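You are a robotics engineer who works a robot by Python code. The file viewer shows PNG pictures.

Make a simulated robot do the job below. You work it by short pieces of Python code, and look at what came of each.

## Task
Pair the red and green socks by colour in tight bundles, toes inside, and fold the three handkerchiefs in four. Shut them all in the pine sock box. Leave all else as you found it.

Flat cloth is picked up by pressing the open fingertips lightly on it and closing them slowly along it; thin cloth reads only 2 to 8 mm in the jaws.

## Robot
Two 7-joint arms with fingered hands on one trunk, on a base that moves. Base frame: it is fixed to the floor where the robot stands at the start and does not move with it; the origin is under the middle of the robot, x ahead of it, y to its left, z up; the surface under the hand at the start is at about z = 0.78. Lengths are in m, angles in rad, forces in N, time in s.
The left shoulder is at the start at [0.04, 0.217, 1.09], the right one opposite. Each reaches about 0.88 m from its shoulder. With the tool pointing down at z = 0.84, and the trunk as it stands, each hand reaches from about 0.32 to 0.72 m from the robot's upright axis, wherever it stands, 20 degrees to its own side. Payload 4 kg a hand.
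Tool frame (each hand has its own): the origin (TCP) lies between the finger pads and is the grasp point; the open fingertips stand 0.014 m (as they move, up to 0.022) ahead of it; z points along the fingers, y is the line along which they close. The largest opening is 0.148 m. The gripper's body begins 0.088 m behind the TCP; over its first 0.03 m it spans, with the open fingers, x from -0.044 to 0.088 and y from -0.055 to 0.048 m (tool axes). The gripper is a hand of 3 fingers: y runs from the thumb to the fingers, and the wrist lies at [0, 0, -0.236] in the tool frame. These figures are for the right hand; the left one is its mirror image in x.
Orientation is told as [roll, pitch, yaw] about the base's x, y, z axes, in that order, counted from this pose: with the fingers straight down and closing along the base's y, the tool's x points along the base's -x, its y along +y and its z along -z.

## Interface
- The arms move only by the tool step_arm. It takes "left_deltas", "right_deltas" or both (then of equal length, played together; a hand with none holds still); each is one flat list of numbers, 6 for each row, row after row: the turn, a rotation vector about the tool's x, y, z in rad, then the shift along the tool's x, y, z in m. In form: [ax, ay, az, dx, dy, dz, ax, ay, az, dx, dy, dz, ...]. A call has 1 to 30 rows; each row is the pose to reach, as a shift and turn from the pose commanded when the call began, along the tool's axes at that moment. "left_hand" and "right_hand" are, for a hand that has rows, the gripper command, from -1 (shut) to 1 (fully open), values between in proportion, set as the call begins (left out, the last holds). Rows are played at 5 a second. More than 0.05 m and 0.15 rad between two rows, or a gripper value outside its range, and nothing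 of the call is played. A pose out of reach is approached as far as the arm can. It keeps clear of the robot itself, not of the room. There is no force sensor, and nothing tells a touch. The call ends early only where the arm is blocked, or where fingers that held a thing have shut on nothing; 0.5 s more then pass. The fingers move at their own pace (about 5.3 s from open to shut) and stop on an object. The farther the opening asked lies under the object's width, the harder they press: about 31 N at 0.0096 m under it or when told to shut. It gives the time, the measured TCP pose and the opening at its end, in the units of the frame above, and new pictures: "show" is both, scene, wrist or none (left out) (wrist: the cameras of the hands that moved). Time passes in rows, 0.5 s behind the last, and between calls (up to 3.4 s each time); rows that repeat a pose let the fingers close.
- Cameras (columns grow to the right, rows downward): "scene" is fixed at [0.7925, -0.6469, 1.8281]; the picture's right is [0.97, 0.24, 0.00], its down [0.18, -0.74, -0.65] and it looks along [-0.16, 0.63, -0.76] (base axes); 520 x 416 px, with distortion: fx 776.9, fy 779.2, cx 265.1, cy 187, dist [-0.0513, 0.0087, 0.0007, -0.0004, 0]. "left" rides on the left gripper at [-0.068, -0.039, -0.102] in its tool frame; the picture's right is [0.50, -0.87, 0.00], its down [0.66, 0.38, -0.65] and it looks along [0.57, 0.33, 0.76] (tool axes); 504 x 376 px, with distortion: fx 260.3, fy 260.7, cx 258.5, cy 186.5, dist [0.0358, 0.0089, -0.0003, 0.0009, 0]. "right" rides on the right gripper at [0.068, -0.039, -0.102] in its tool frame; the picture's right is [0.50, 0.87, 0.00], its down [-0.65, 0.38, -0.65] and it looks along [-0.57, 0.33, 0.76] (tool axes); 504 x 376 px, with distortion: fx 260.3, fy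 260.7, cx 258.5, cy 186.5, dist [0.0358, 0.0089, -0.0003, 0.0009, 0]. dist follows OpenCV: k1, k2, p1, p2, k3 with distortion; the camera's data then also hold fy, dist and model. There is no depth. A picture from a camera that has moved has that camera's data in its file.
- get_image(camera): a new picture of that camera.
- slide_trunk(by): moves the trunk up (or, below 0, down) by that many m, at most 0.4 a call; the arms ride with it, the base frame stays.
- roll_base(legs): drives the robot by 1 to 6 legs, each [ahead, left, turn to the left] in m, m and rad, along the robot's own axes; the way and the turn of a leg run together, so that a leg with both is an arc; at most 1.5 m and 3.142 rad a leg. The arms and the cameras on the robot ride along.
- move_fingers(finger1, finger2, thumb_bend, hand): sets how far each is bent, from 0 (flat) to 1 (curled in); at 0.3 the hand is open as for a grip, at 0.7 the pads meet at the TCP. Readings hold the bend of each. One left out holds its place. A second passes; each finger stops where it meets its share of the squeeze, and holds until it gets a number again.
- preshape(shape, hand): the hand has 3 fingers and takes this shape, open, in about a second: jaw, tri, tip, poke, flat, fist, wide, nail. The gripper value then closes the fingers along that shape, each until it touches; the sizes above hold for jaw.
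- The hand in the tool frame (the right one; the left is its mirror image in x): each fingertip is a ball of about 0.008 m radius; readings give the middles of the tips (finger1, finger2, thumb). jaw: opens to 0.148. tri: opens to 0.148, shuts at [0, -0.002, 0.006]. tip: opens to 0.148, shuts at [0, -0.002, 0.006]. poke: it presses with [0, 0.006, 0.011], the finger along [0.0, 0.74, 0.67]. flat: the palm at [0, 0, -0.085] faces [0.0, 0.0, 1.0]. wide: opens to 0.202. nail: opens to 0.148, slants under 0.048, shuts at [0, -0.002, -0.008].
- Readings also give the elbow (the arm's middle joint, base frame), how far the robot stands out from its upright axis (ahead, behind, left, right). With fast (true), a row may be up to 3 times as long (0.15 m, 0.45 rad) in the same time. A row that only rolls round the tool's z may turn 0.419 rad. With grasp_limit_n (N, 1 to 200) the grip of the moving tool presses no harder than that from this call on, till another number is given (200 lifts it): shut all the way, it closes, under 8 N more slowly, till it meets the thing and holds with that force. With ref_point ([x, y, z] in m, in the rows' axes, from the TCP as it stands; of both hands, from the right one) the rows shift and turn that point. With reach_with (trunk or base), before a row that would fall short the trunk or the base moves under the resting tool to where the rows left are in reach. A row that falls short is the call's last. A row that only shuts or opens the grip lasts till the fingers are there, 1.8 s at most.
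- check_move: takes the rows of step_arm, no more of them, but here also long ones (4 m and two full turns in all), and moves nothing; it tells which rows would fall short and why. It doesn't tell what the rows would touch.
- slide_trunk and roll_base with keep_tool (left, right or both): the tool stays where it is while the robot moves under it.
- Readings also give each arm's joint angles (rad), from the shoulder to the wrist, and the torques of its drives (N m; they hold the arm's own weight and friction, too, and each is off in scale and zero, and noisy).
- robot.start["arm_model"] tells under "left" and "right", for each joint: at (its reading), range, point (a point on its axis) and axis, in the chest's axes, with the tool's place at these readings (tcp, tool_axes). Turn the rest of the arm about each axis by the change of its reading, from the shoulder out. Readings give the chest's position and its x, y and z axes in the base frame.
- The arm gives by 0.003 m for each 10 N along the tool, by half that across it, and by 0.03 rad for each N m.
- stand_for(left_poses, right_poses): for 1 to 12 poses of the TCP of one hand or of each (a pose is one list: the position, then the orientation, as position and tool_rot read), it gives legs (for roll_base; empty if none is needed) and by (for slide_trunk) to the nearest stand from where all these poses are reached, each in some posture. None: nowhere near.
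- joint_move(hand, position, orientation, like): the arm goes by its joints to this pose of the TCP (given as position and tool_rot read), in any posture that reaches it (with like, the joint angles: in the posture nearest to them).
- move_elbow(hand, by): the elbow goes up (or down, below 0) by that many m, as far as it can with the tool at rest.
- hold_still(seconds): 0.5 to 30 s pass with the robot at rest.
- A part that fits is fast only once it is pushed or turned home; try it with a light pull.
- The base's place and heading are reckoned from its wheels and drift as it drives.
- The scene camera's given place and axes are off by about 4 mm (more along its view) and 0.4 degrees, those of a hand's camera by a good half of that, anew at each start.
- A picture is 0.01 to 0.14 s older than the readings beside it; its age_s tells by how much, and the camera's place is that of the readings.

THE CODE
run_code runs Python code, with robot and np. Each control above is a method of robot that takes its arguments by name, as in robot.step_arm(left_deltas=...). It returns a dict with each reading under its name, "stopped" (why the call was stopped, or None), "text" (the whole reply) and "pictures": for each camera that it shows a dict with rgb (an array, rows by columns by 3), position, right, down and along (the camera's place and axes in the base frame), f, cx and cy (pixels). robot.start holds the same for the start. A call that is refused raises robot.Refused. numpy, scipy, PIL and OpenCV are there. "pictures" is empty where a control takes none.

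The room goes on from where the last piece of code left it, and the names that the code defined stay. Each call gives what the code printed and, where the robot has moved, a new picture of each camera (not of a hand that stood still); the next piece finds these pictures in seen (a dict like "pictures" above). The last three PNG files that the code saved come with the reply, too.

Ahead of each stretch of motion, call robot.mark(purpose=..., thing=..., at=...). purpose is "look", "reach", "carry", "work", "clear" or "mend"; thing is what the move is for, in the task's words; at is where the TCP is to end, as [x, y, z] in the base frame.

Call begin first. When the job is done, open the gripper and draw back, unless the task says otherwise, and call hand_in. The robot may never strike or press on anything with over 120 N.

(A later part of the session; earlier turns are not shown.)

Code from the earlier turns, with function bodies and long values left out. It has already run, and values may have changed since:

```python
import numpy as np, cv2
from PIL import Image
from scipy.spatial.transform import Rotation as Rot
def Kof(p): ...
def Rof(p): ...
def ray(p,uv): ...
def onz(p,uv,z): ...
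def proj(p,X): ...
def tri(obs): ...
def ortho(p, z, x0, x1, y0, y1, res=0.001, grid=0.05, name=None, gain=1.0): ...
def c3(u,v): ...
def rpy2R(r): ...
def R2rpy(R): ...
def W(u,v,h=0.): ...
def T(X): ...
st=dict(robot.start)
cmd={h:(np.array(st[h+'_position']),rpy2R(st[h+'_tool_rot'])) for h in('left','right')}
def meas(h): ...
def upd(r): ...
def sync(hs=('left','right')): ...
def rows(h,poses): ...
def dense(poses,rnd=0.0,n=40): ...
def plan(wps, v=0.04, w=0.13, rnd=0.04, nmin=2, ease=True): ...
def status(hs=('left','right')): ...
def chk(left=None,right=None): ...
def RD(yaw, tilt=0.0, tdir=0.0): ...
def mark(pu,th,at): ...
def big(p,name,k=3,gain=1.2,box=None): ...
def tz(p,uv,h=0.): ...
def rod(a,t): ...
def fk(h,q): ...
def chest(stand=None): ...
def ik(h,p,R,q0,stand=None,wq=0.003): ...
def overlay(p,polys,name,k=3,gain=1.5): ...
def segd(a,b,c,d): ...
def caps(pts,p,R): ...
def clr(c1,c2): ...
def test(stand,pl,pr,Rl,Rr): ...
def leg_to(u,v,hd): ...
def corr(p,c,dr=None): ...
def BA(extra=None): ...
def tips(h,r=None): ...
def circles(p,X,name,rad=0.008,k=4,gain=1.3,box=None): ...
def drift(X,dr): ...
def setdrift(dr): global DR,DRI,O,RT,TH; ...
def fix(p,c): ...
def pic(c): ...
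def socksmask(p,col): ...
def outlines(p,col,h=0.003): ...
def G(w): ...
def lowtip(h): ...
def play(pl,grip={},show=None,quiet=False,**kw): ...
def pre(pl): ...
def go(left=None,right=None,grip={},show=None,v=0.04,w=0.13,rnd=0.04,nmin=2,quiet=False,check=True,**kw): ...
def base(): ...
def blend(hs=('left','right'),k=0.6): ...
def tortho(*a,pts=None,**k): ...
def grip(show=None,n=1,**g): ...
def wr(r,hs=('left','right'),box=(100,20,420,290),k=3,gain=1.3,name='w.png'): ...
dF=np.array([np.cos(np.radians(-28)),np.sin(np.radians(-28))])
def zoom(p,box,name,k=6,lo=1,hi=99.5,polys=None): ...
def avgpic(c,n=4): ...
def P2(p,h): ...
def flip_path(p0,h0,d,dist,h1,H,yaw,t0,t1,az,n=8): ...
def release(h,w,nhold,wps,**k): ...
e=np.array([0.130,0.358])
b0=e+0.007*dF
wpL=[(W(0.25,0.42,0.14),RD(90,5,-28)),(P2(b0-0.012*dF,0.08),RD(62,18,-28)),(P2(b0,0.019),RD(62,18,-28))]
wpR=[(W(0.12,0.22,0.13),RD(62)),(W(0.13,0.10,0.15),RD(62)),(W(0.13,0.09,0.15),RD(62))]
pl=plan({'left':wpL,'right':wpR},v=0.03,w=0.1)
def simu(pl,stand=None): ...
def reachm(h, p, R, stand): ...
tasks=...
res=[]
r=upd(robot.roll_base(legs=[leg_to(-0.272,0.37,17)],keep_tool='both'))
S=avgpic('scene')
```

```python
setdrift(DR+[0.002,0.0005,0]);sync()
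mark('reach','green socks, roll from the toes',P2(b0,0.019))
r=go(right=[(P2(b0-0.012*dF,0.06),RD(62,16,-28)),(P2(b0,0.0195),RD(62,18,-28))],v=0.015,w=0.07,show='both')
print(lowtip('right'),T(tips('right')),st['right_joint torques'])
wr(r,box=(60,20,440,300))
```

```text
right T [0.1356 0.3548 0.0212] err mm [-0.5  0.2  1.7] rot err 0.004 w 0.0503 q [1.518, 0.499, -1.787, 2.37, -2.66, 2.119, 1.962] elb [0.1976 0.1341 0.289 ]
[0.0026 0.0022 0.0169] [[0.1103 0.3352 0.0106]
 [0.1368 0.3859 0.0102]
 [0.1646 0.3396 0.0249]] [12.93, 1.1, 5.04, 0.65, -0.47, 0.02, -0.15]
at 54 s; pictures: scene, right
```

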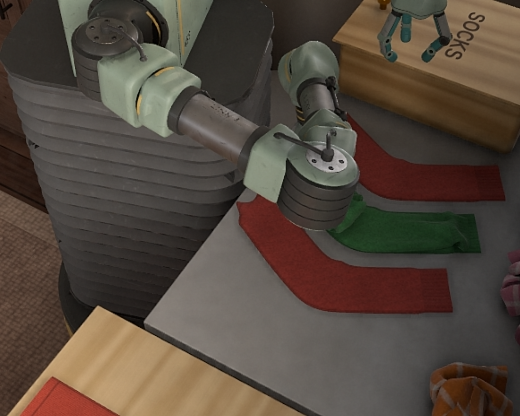

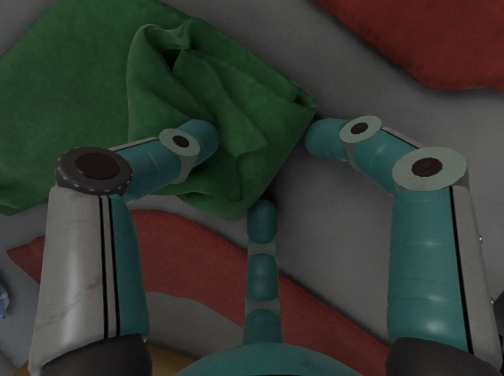

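```python
def wr(r,hs=('left','right'),box=(100,20,420,290),k=3,gain=1.3,name='w.png'):
    ims=[]
    for h in hs:
        p=r['pictures'][h] if r and h in r['pictures'] else pic(h)
        I=Image.fromarray(np.clip(255*(p['rgb']/255.)**(1/gain),0,255).astype(np.uint8)).crop(box)
        kk=min(k,1900/len(hs)/I.width);ims.append(I.resize((int(I.width*kk),int(I.height*kk)),Image.LANCZOS))
    J=Image.new('RGB',(sum(i.width for i in ims),ims[0].height));x=0
    for i in ims:J.paste(i,(x,0));x+=i.width
    J.save(name)
pl={'right':[(P2(b0+0.008*dF*s,0.0195-0.0035*s),RD(62,18,-28)) for s in np.linspace(0.1,1,10)]}
r=play(pl,grip={'right':-1},grasp_limit_n=12,show='both');print(st['right_fingertips'],lowtip('right'))
zoom(avgpic('right'),(60,0,440,300),'a.png',k=4);zoom(avgpic('left'),(260,130,420,270),'b.png',k=7)
```

```text
right T [0.1417 0.3518 0.0191] err mm [-1.3  1.2  3.1] rot err 0.003 w 0.0043 q [1.517, 0.517, -1.792, 2.363, -2.667, 2.105, 1.944] elb [0.1973 0.1278 0.288 ]
[[0.0083, 0.0046, 0.0067], [-0.0084, 0.0049, 0.0073], [0.0, -0.0146, 0.0076]] [0.0033 0.0027 0.0084]
at 59 s; pictures: scene, right, a.png, b.png
```

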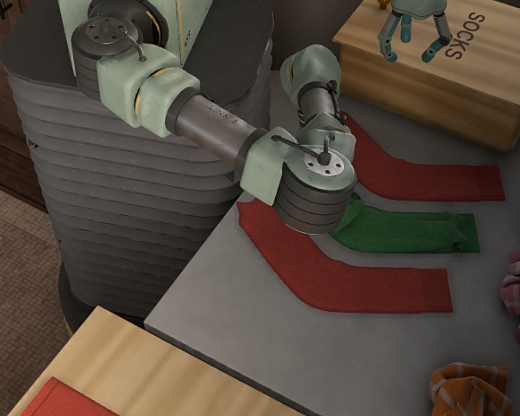

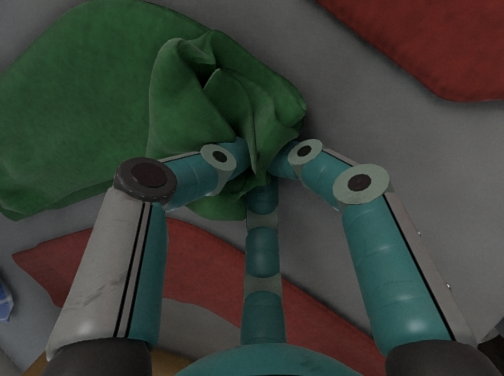

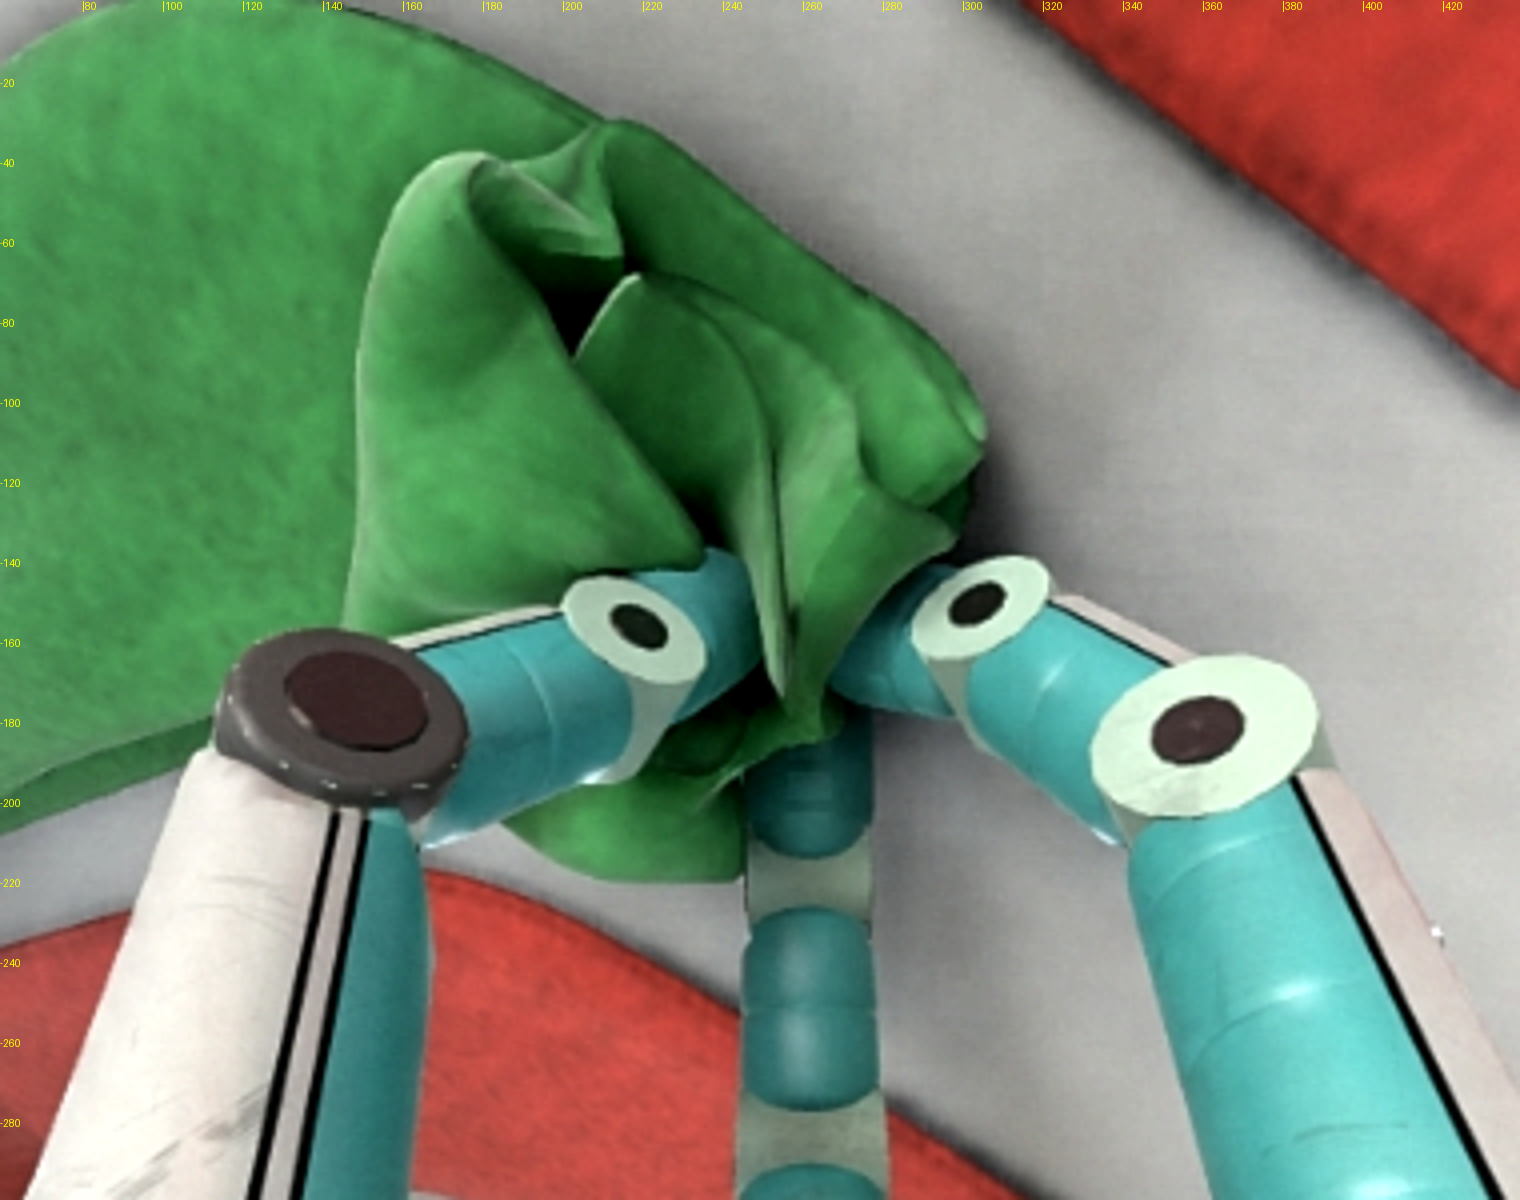

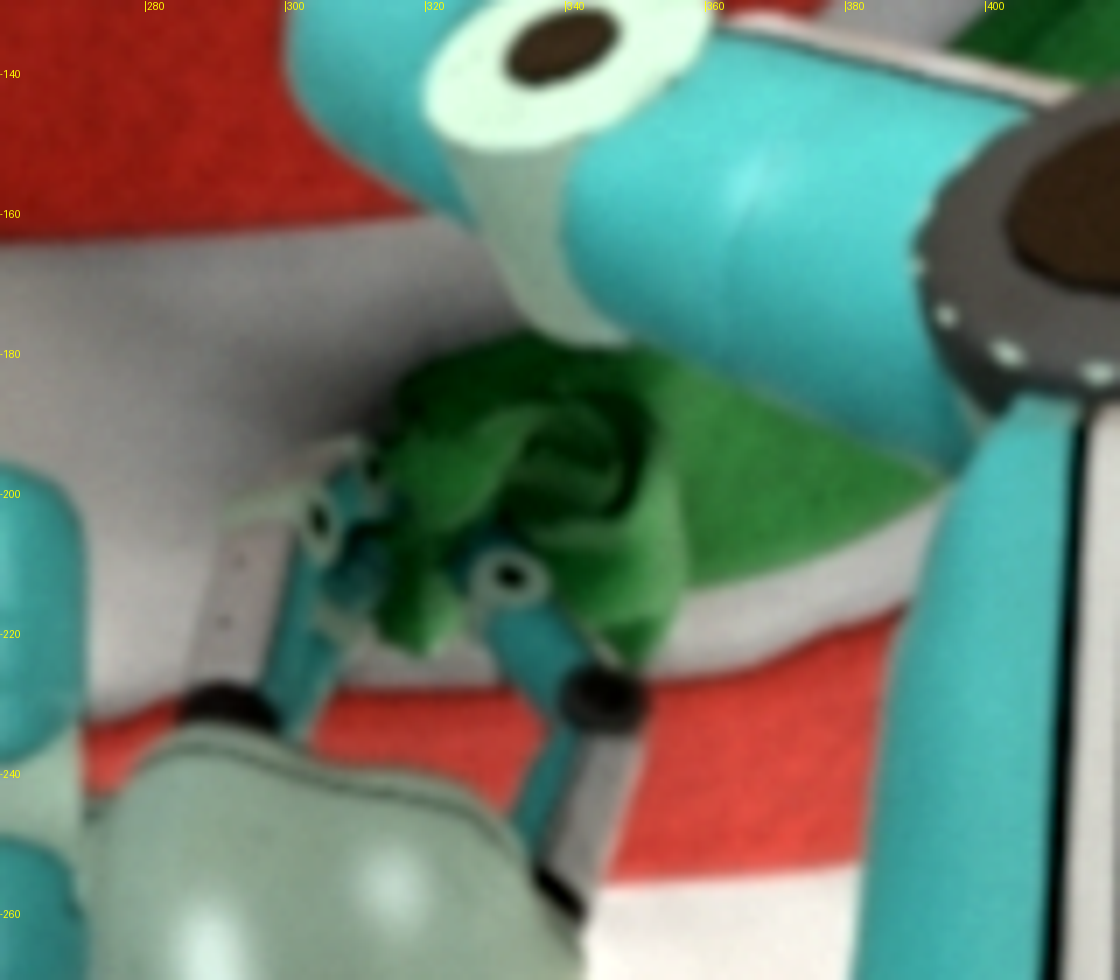

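```python
def flip2(p0,h0,p1,h1,H,R0_,R1_,n=8):
    out=[];rv=Rot.from_matrix(R0_.T@R1_).as_rotvec()
    for a in np.linspace(0,np.pi,n+1)[1:]:
        s=(1-np.cos(a))/2
        out.append((P2(np.array(p0)+(np.array(p1)-p0)*s,h0+(h1-h0)*s+H*np.sin(a)),R0_@Rot.from_rotvec(rv*a/np.pi).as_matrix()))
    return out
wp=flip2(np.array([0.143,0.351]),0.019,(0.252,0.347),0.034,0.047,cmd['right'][1],RD(118,-18,28))
mark('work','green socks, roll from the toes',wp[-1][0])
r=go(right=wp,v=0.016,w=0.09,rnd=0,show='both')
zoom(avgpic('right'),(60,0,440,300),'a.png',k=4);zoom(avgpic('left'),(260,90,460,270),'b.png',k=6);zoom(avgpic('scene'),(260,120,500,270),'c.png')
```

```text
right T [0.2519 0.3466 0.035 ] err mm [-0.2 -0.4  1. ] rot err 0.006 w 0.0035 q [1.62, 0.553, -1.817, 1.536, -1.918, 1.892, 0.161] elb [0.196  0.1139 0.322 ]
at 62 s; pictures: scene, right, a.png, b.png, c.png
```

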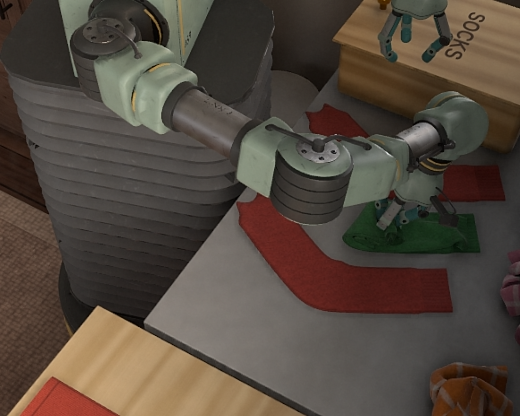

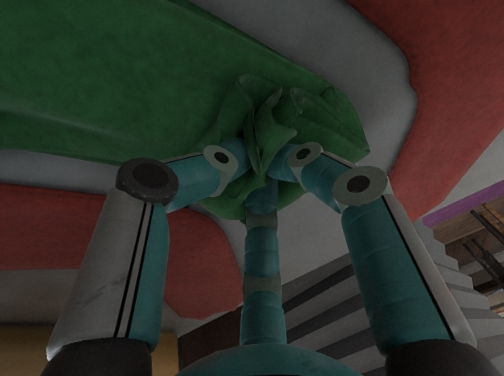

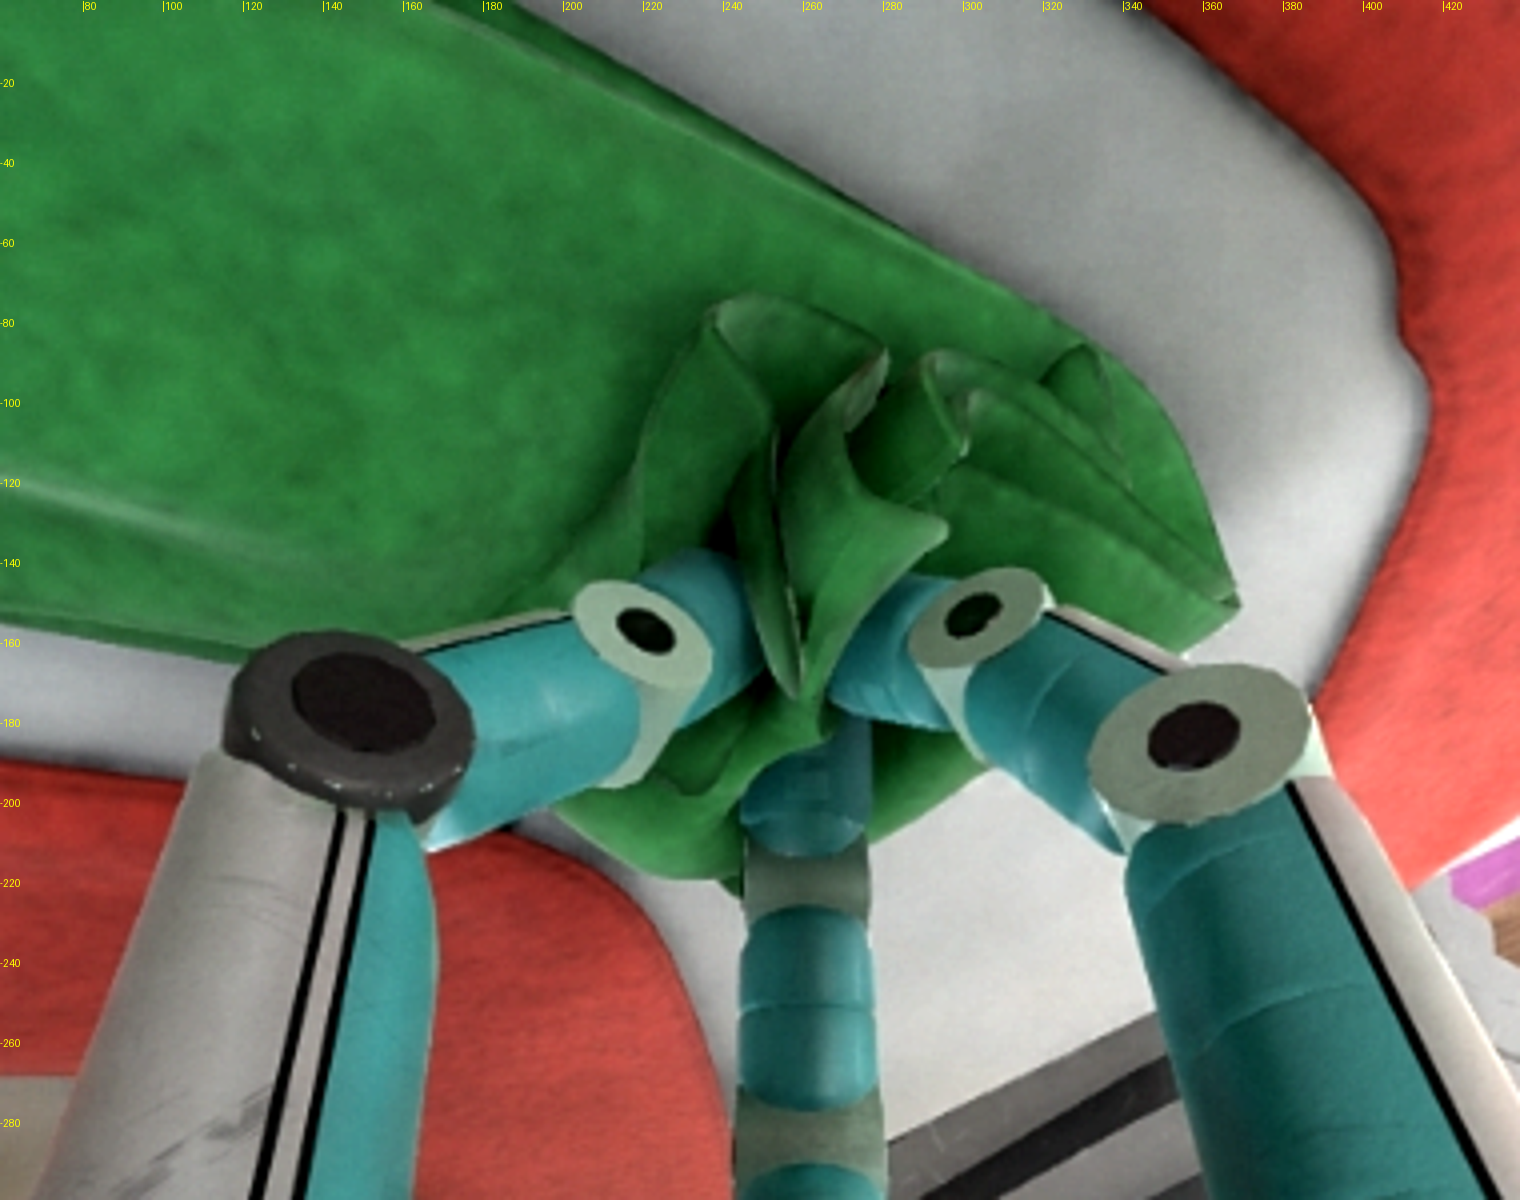

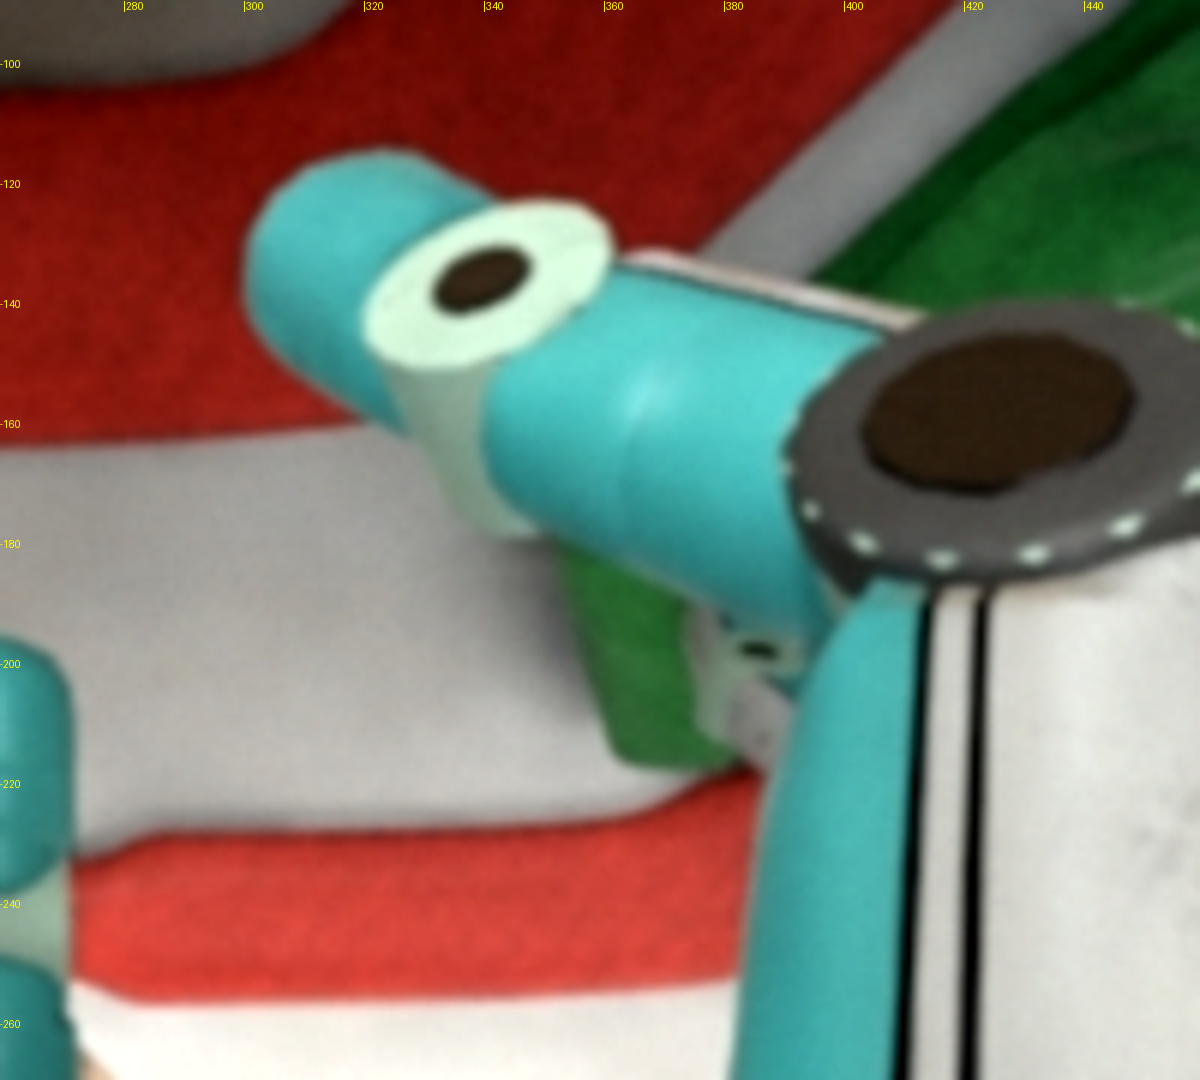

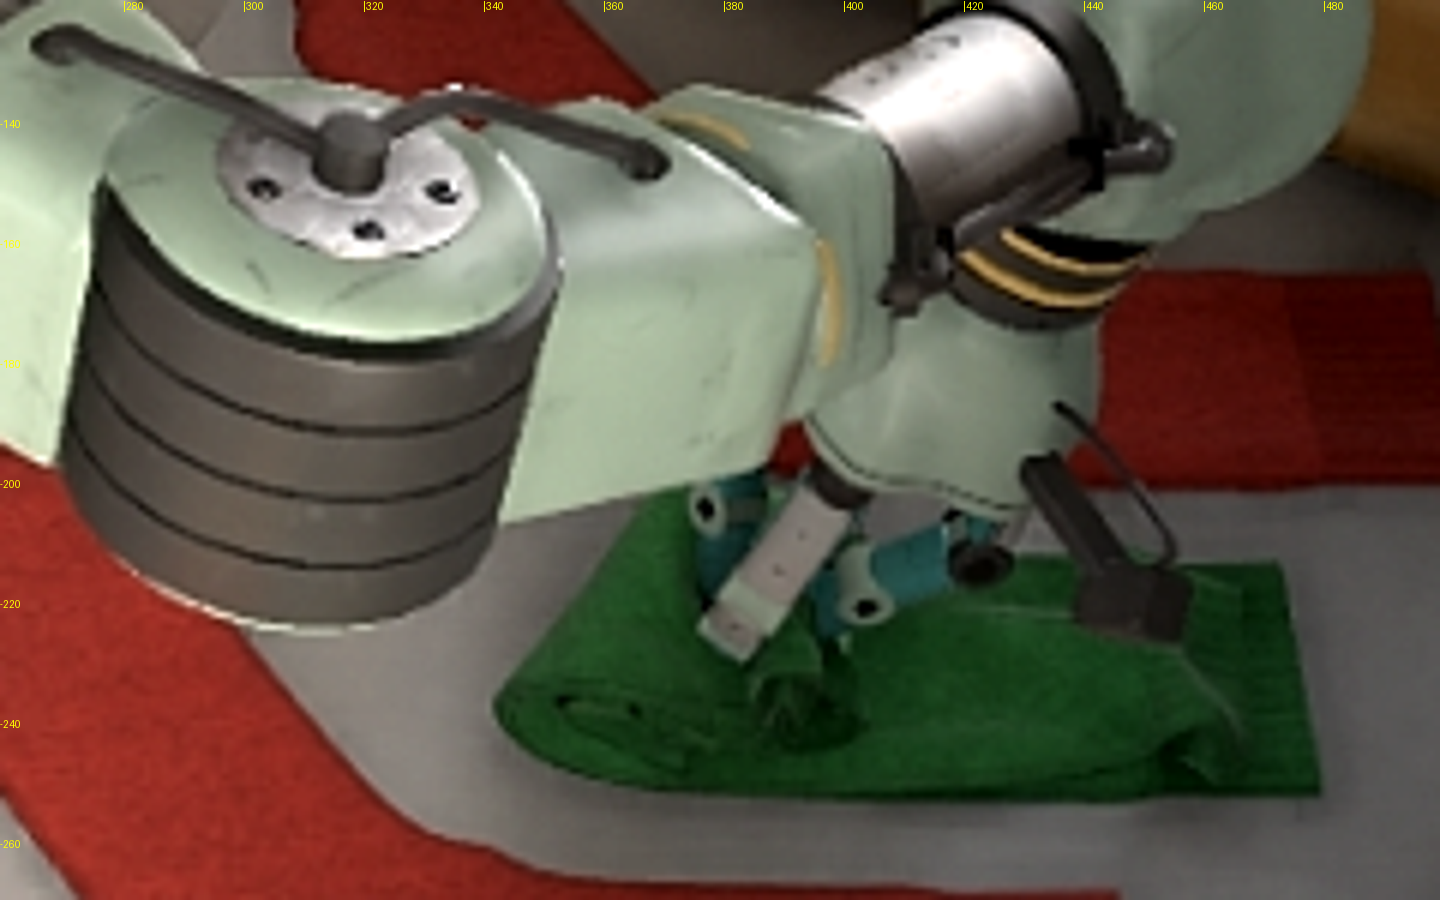

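```python
S=avgpic('scene');print(tz(S,(342,236),0.012),tz(S,(367,203),0.012))
p,R=cmd['right']
mark('reach','green socks, roll from the toes',W(0.2,0.335,0.09))
r=release('right',0.056,4,[(p-R[:,2]*0.035,R),(W(0.2,0.335,0.095),RD(100,10,10))],show='both')
S=avgpic('scene');zoom(S,(260,120,500,270),'a.png');PR=avgpic('right');zoom(PR,(60,0,440,300),'b.png',k=4)
tortho(PR,0.012,0.14,0.42,0.24,0.48,res=0.0003,grid=0.02,name='c.png',gain=1.8)
```

```text
[0.1962 0.2921 0.012 ] [0.2025 0.3775 0.012 ]
right T [0.2002 0.3346 0.0954] err mm [ 0.1 -0.5  0.4] rot err 0.004 w 0.0558 q [1.689, 0.784, -1.667, 2.248, -2.269, 1.813, 1.038] elb [0.1712 0.033  0.343 ]
at 66 s; pictures: scene, right, a.png, b.png, c.png
```

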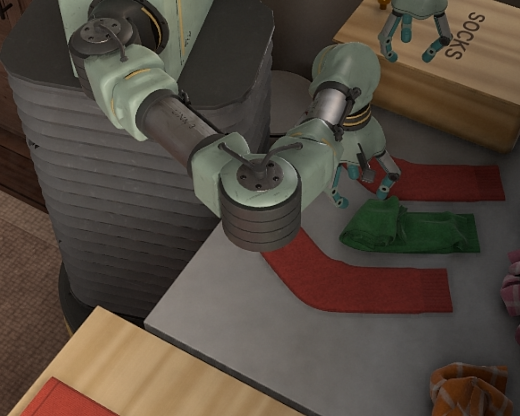

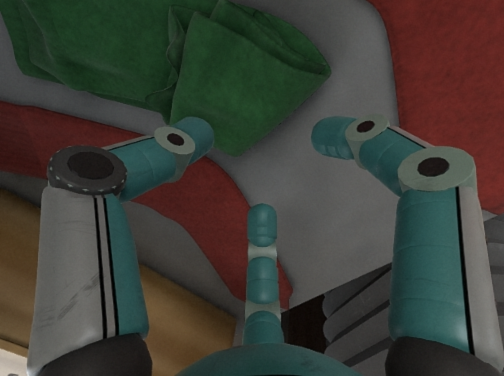

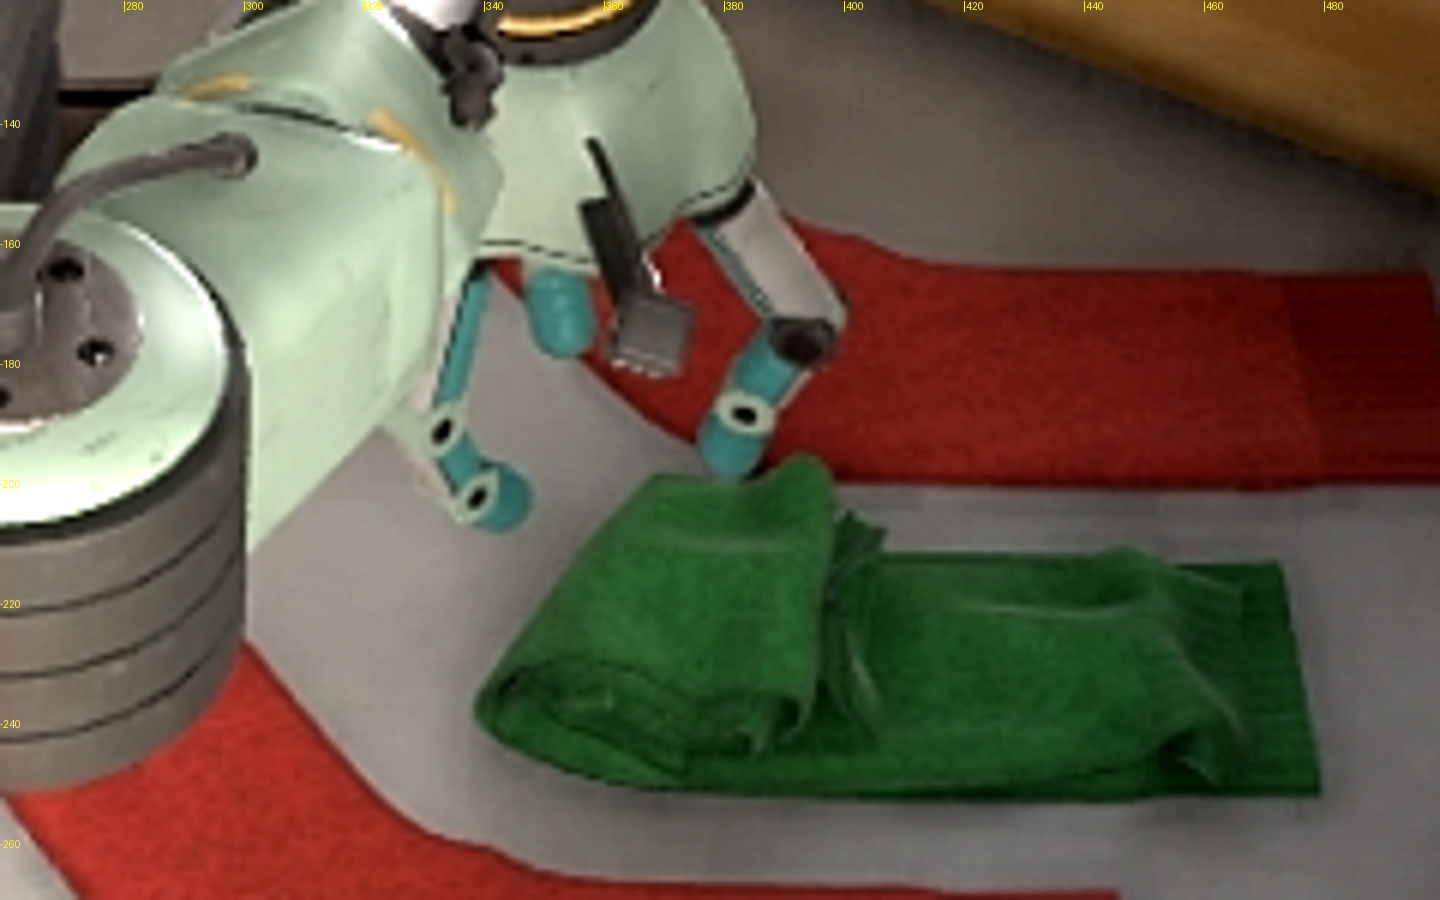

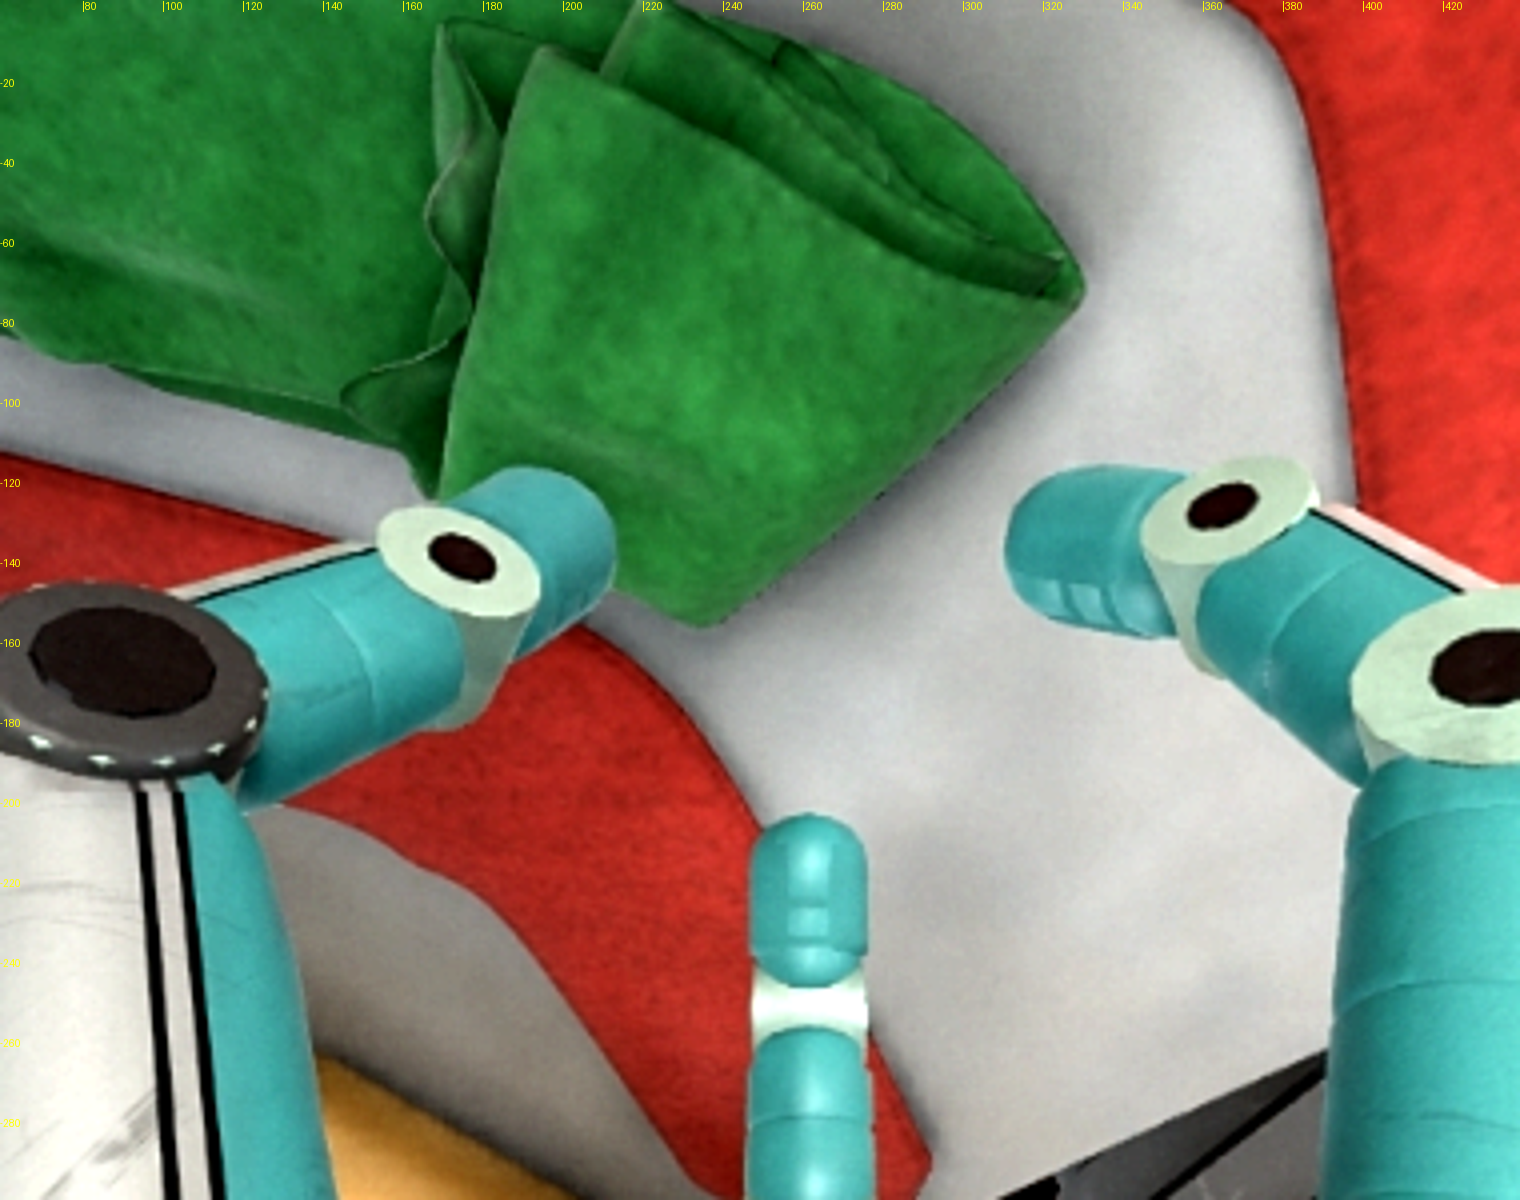

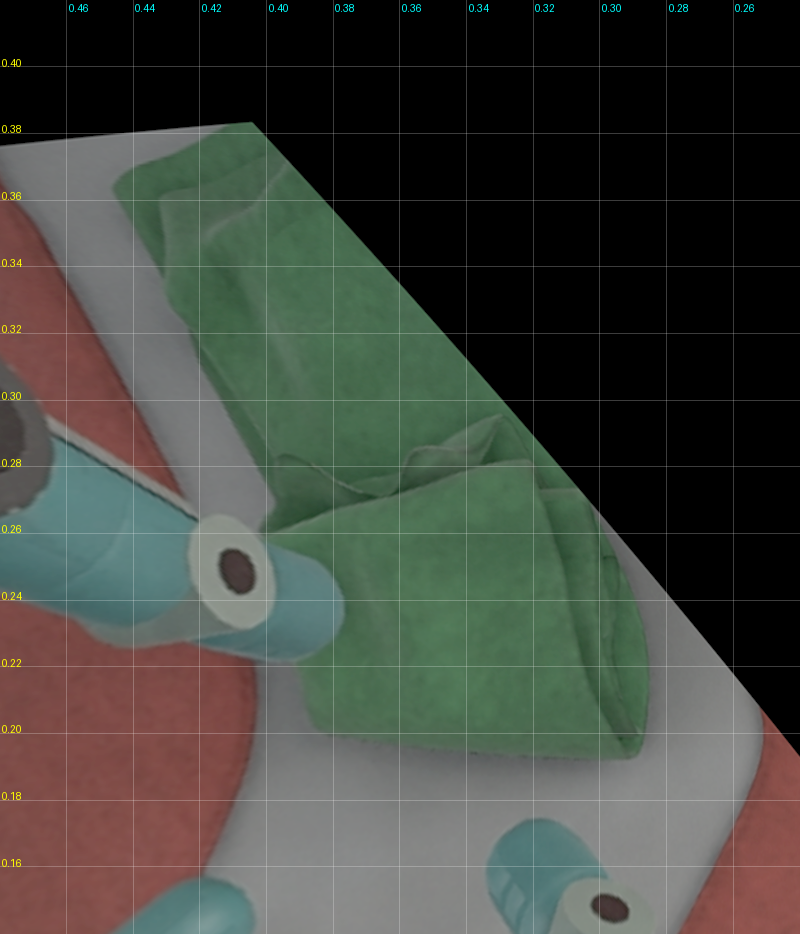

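```python
def dirv(az): return np.array([np.cos(np.radians(az)),np.sin(np.radians(az))])
def edge_pinch(h,e,az,w,t=18,force=12,yaw_off=90,via=True,show='both',push=0.008,wend=None):
    n=dirv(az);tt=np.radians(t);R=RD(az+yaw_off,t,az)
    c0=np.array(e)+0.008*n
    h0=0.0102+0.006*np.cos(tt)+(w/2+0.008)/2*np.sin(tt)-0.0012
    h1=0.0102+0.006*np.cos(tt)+0.005*np.sin(tt)-0.0008
    wp=([(P2(c0-0.012*n,0.06),R)] if via else [])+[(P2(c0,h0),R)]
    go(**{h:wp},v=0.016,w=0.08,grip={h:G(w)});print(lowtip(h))
    m=int(np.ceil(w/0.028/0.2))+1
    pl={h:[(P2(c0+push*n*s,h0+(h1-h0)*s),R) for s in np.linspace(1/m,1,m)]}
    r=play(pl,grip={h:-1 if wend is None else G(wend)},grasp_limit_n=force,show=show);print(st[h+'_fingertips'],lowtip(h))
    return r
mark('reach','green socks, roll from the toes',W(0.21,0.338,0.018))
r=edge_pinch('right',(0.196,0.338),0,0.056)
zoom(avgpic('right'),(60,0,440,300),'a.png',k=4);zoom(avgpic('scene'),(260,120,500,270),'c.png')
```

```text
right T [0.2034 0.3379 0.0218] err mm [-0.7  0.   1.5] rot err 0.002 w 0.056 q [1.536, 0.719, -1.789, 2.299, -2.635, 1.824, 1.368] elb [0.1805 0.0554 0.296 ]
[0.0023 0.0024 0.019 ]
right T [0.2102 0.3383 0.0195] err mm [-1.7  0.7  2.8] rot err 0.0 w 0.0073 q [1.531, 0.723, -1.787, 2.272, -2.632, 1.808, 1.349] elb [0.1807 0.0544 0.295 ]
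[[0.0077, 0.004, 0.0082], [-0.0081, 0.0021, 0.0073], [0.0002, -0.018, 0.0057]] [0.0025 0.0039 0.0116]
at 79 s; pictures: scene, right, a.png, c.png
```

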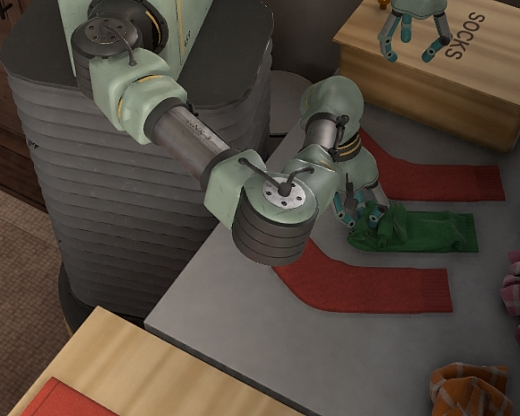

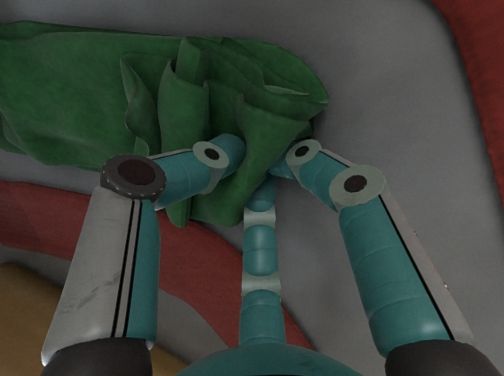

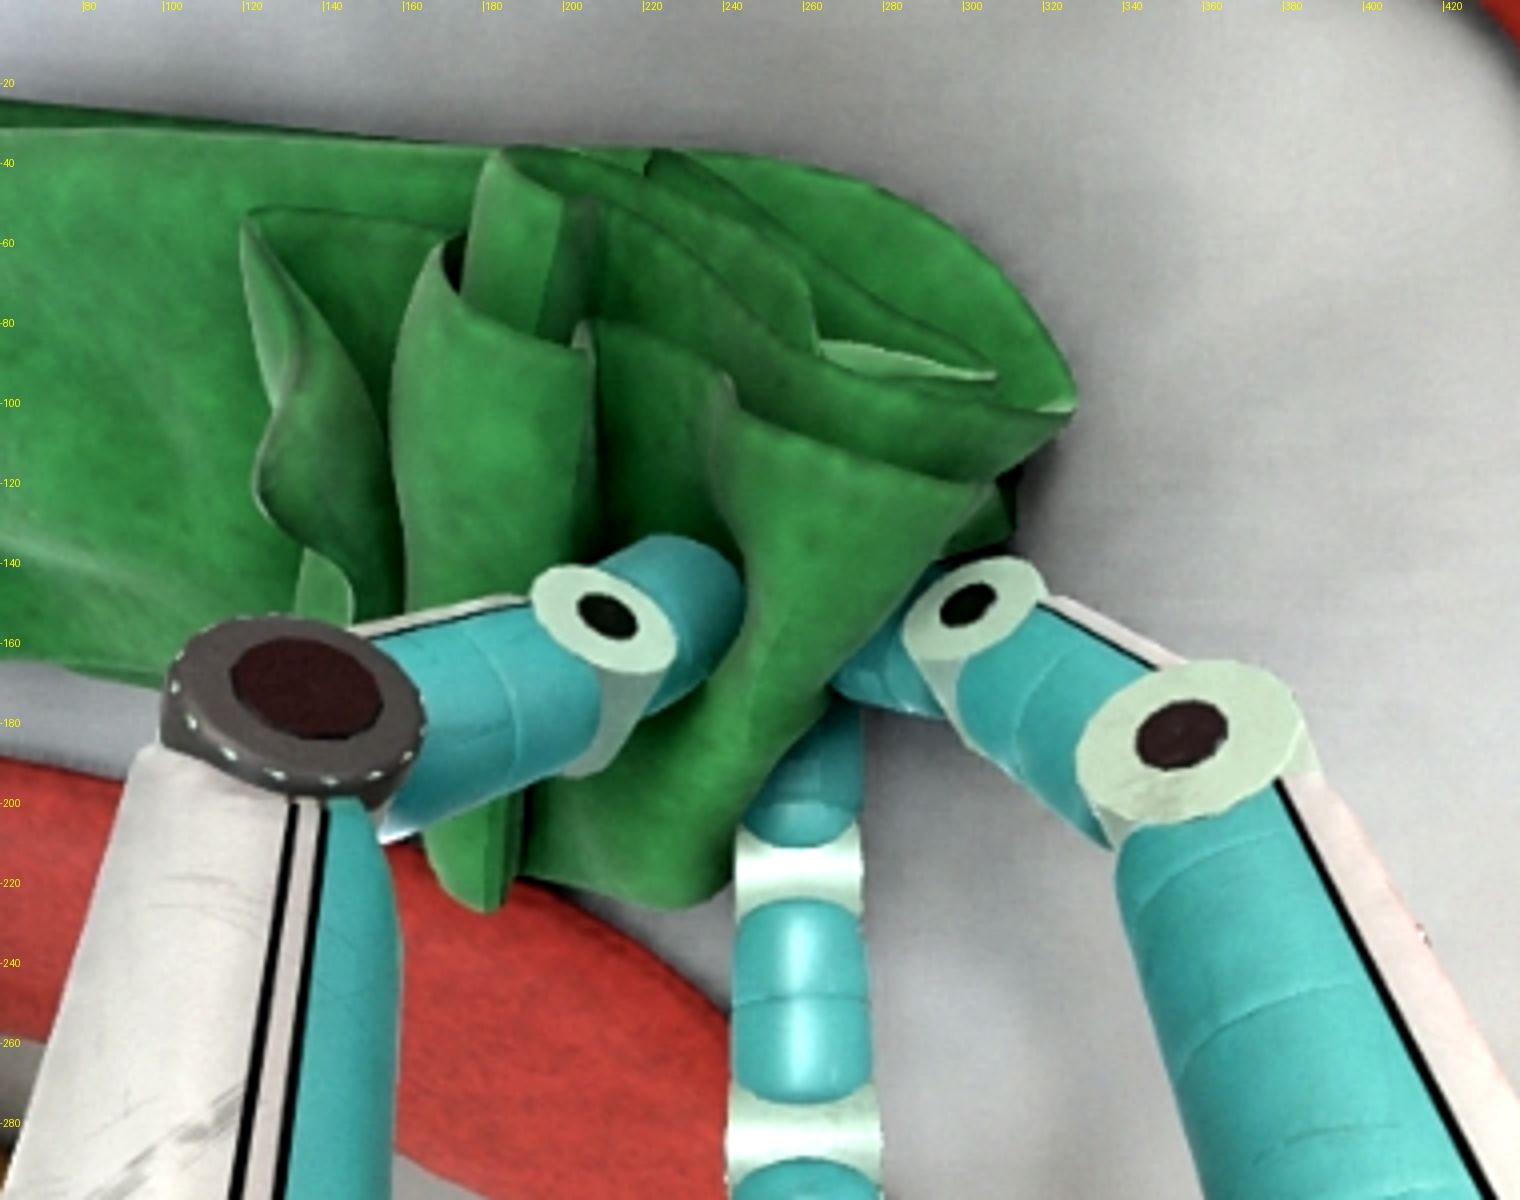

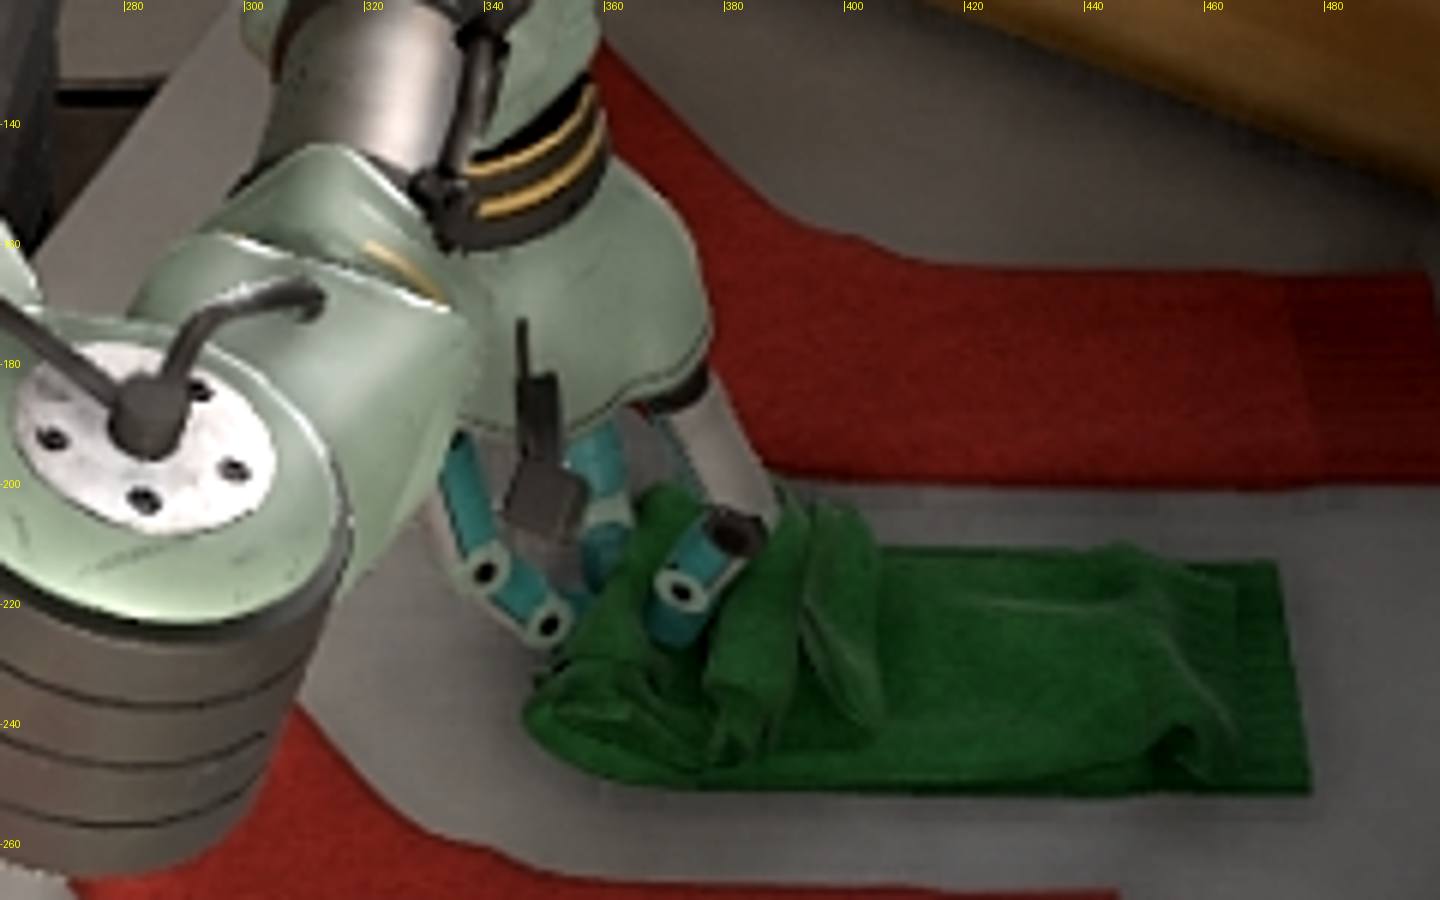

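```python
wp=flip2(np.array([0.211,0.338]),0.019,(0.318,0.381),0.038,0.047,cmd['right'][1],RD(122,-18,30))
mark('work','green socks, roll from the toes',wp[-1][0])
r=go(right=wp,v=0.016,w=0.09,rnd=0,show='both')
zoom(avgpic('right'),(60,0,440,300),'a.png',k=4);zoom(avgpic('scene'),(260,120,500,270),'c.png')
```

```text
right T [0.3173 0.381  0.04  ] err mm [-0.7  0.2  2. ] rot err 0.001 w 0.0073 q [1.635, 0.356, -1.885, 1.101, -1.873, 1.951, -0.188] elb [0.2005 0.1859 0.326 ]
at 84 s; pictures: scene, right, a.png, c.png
```

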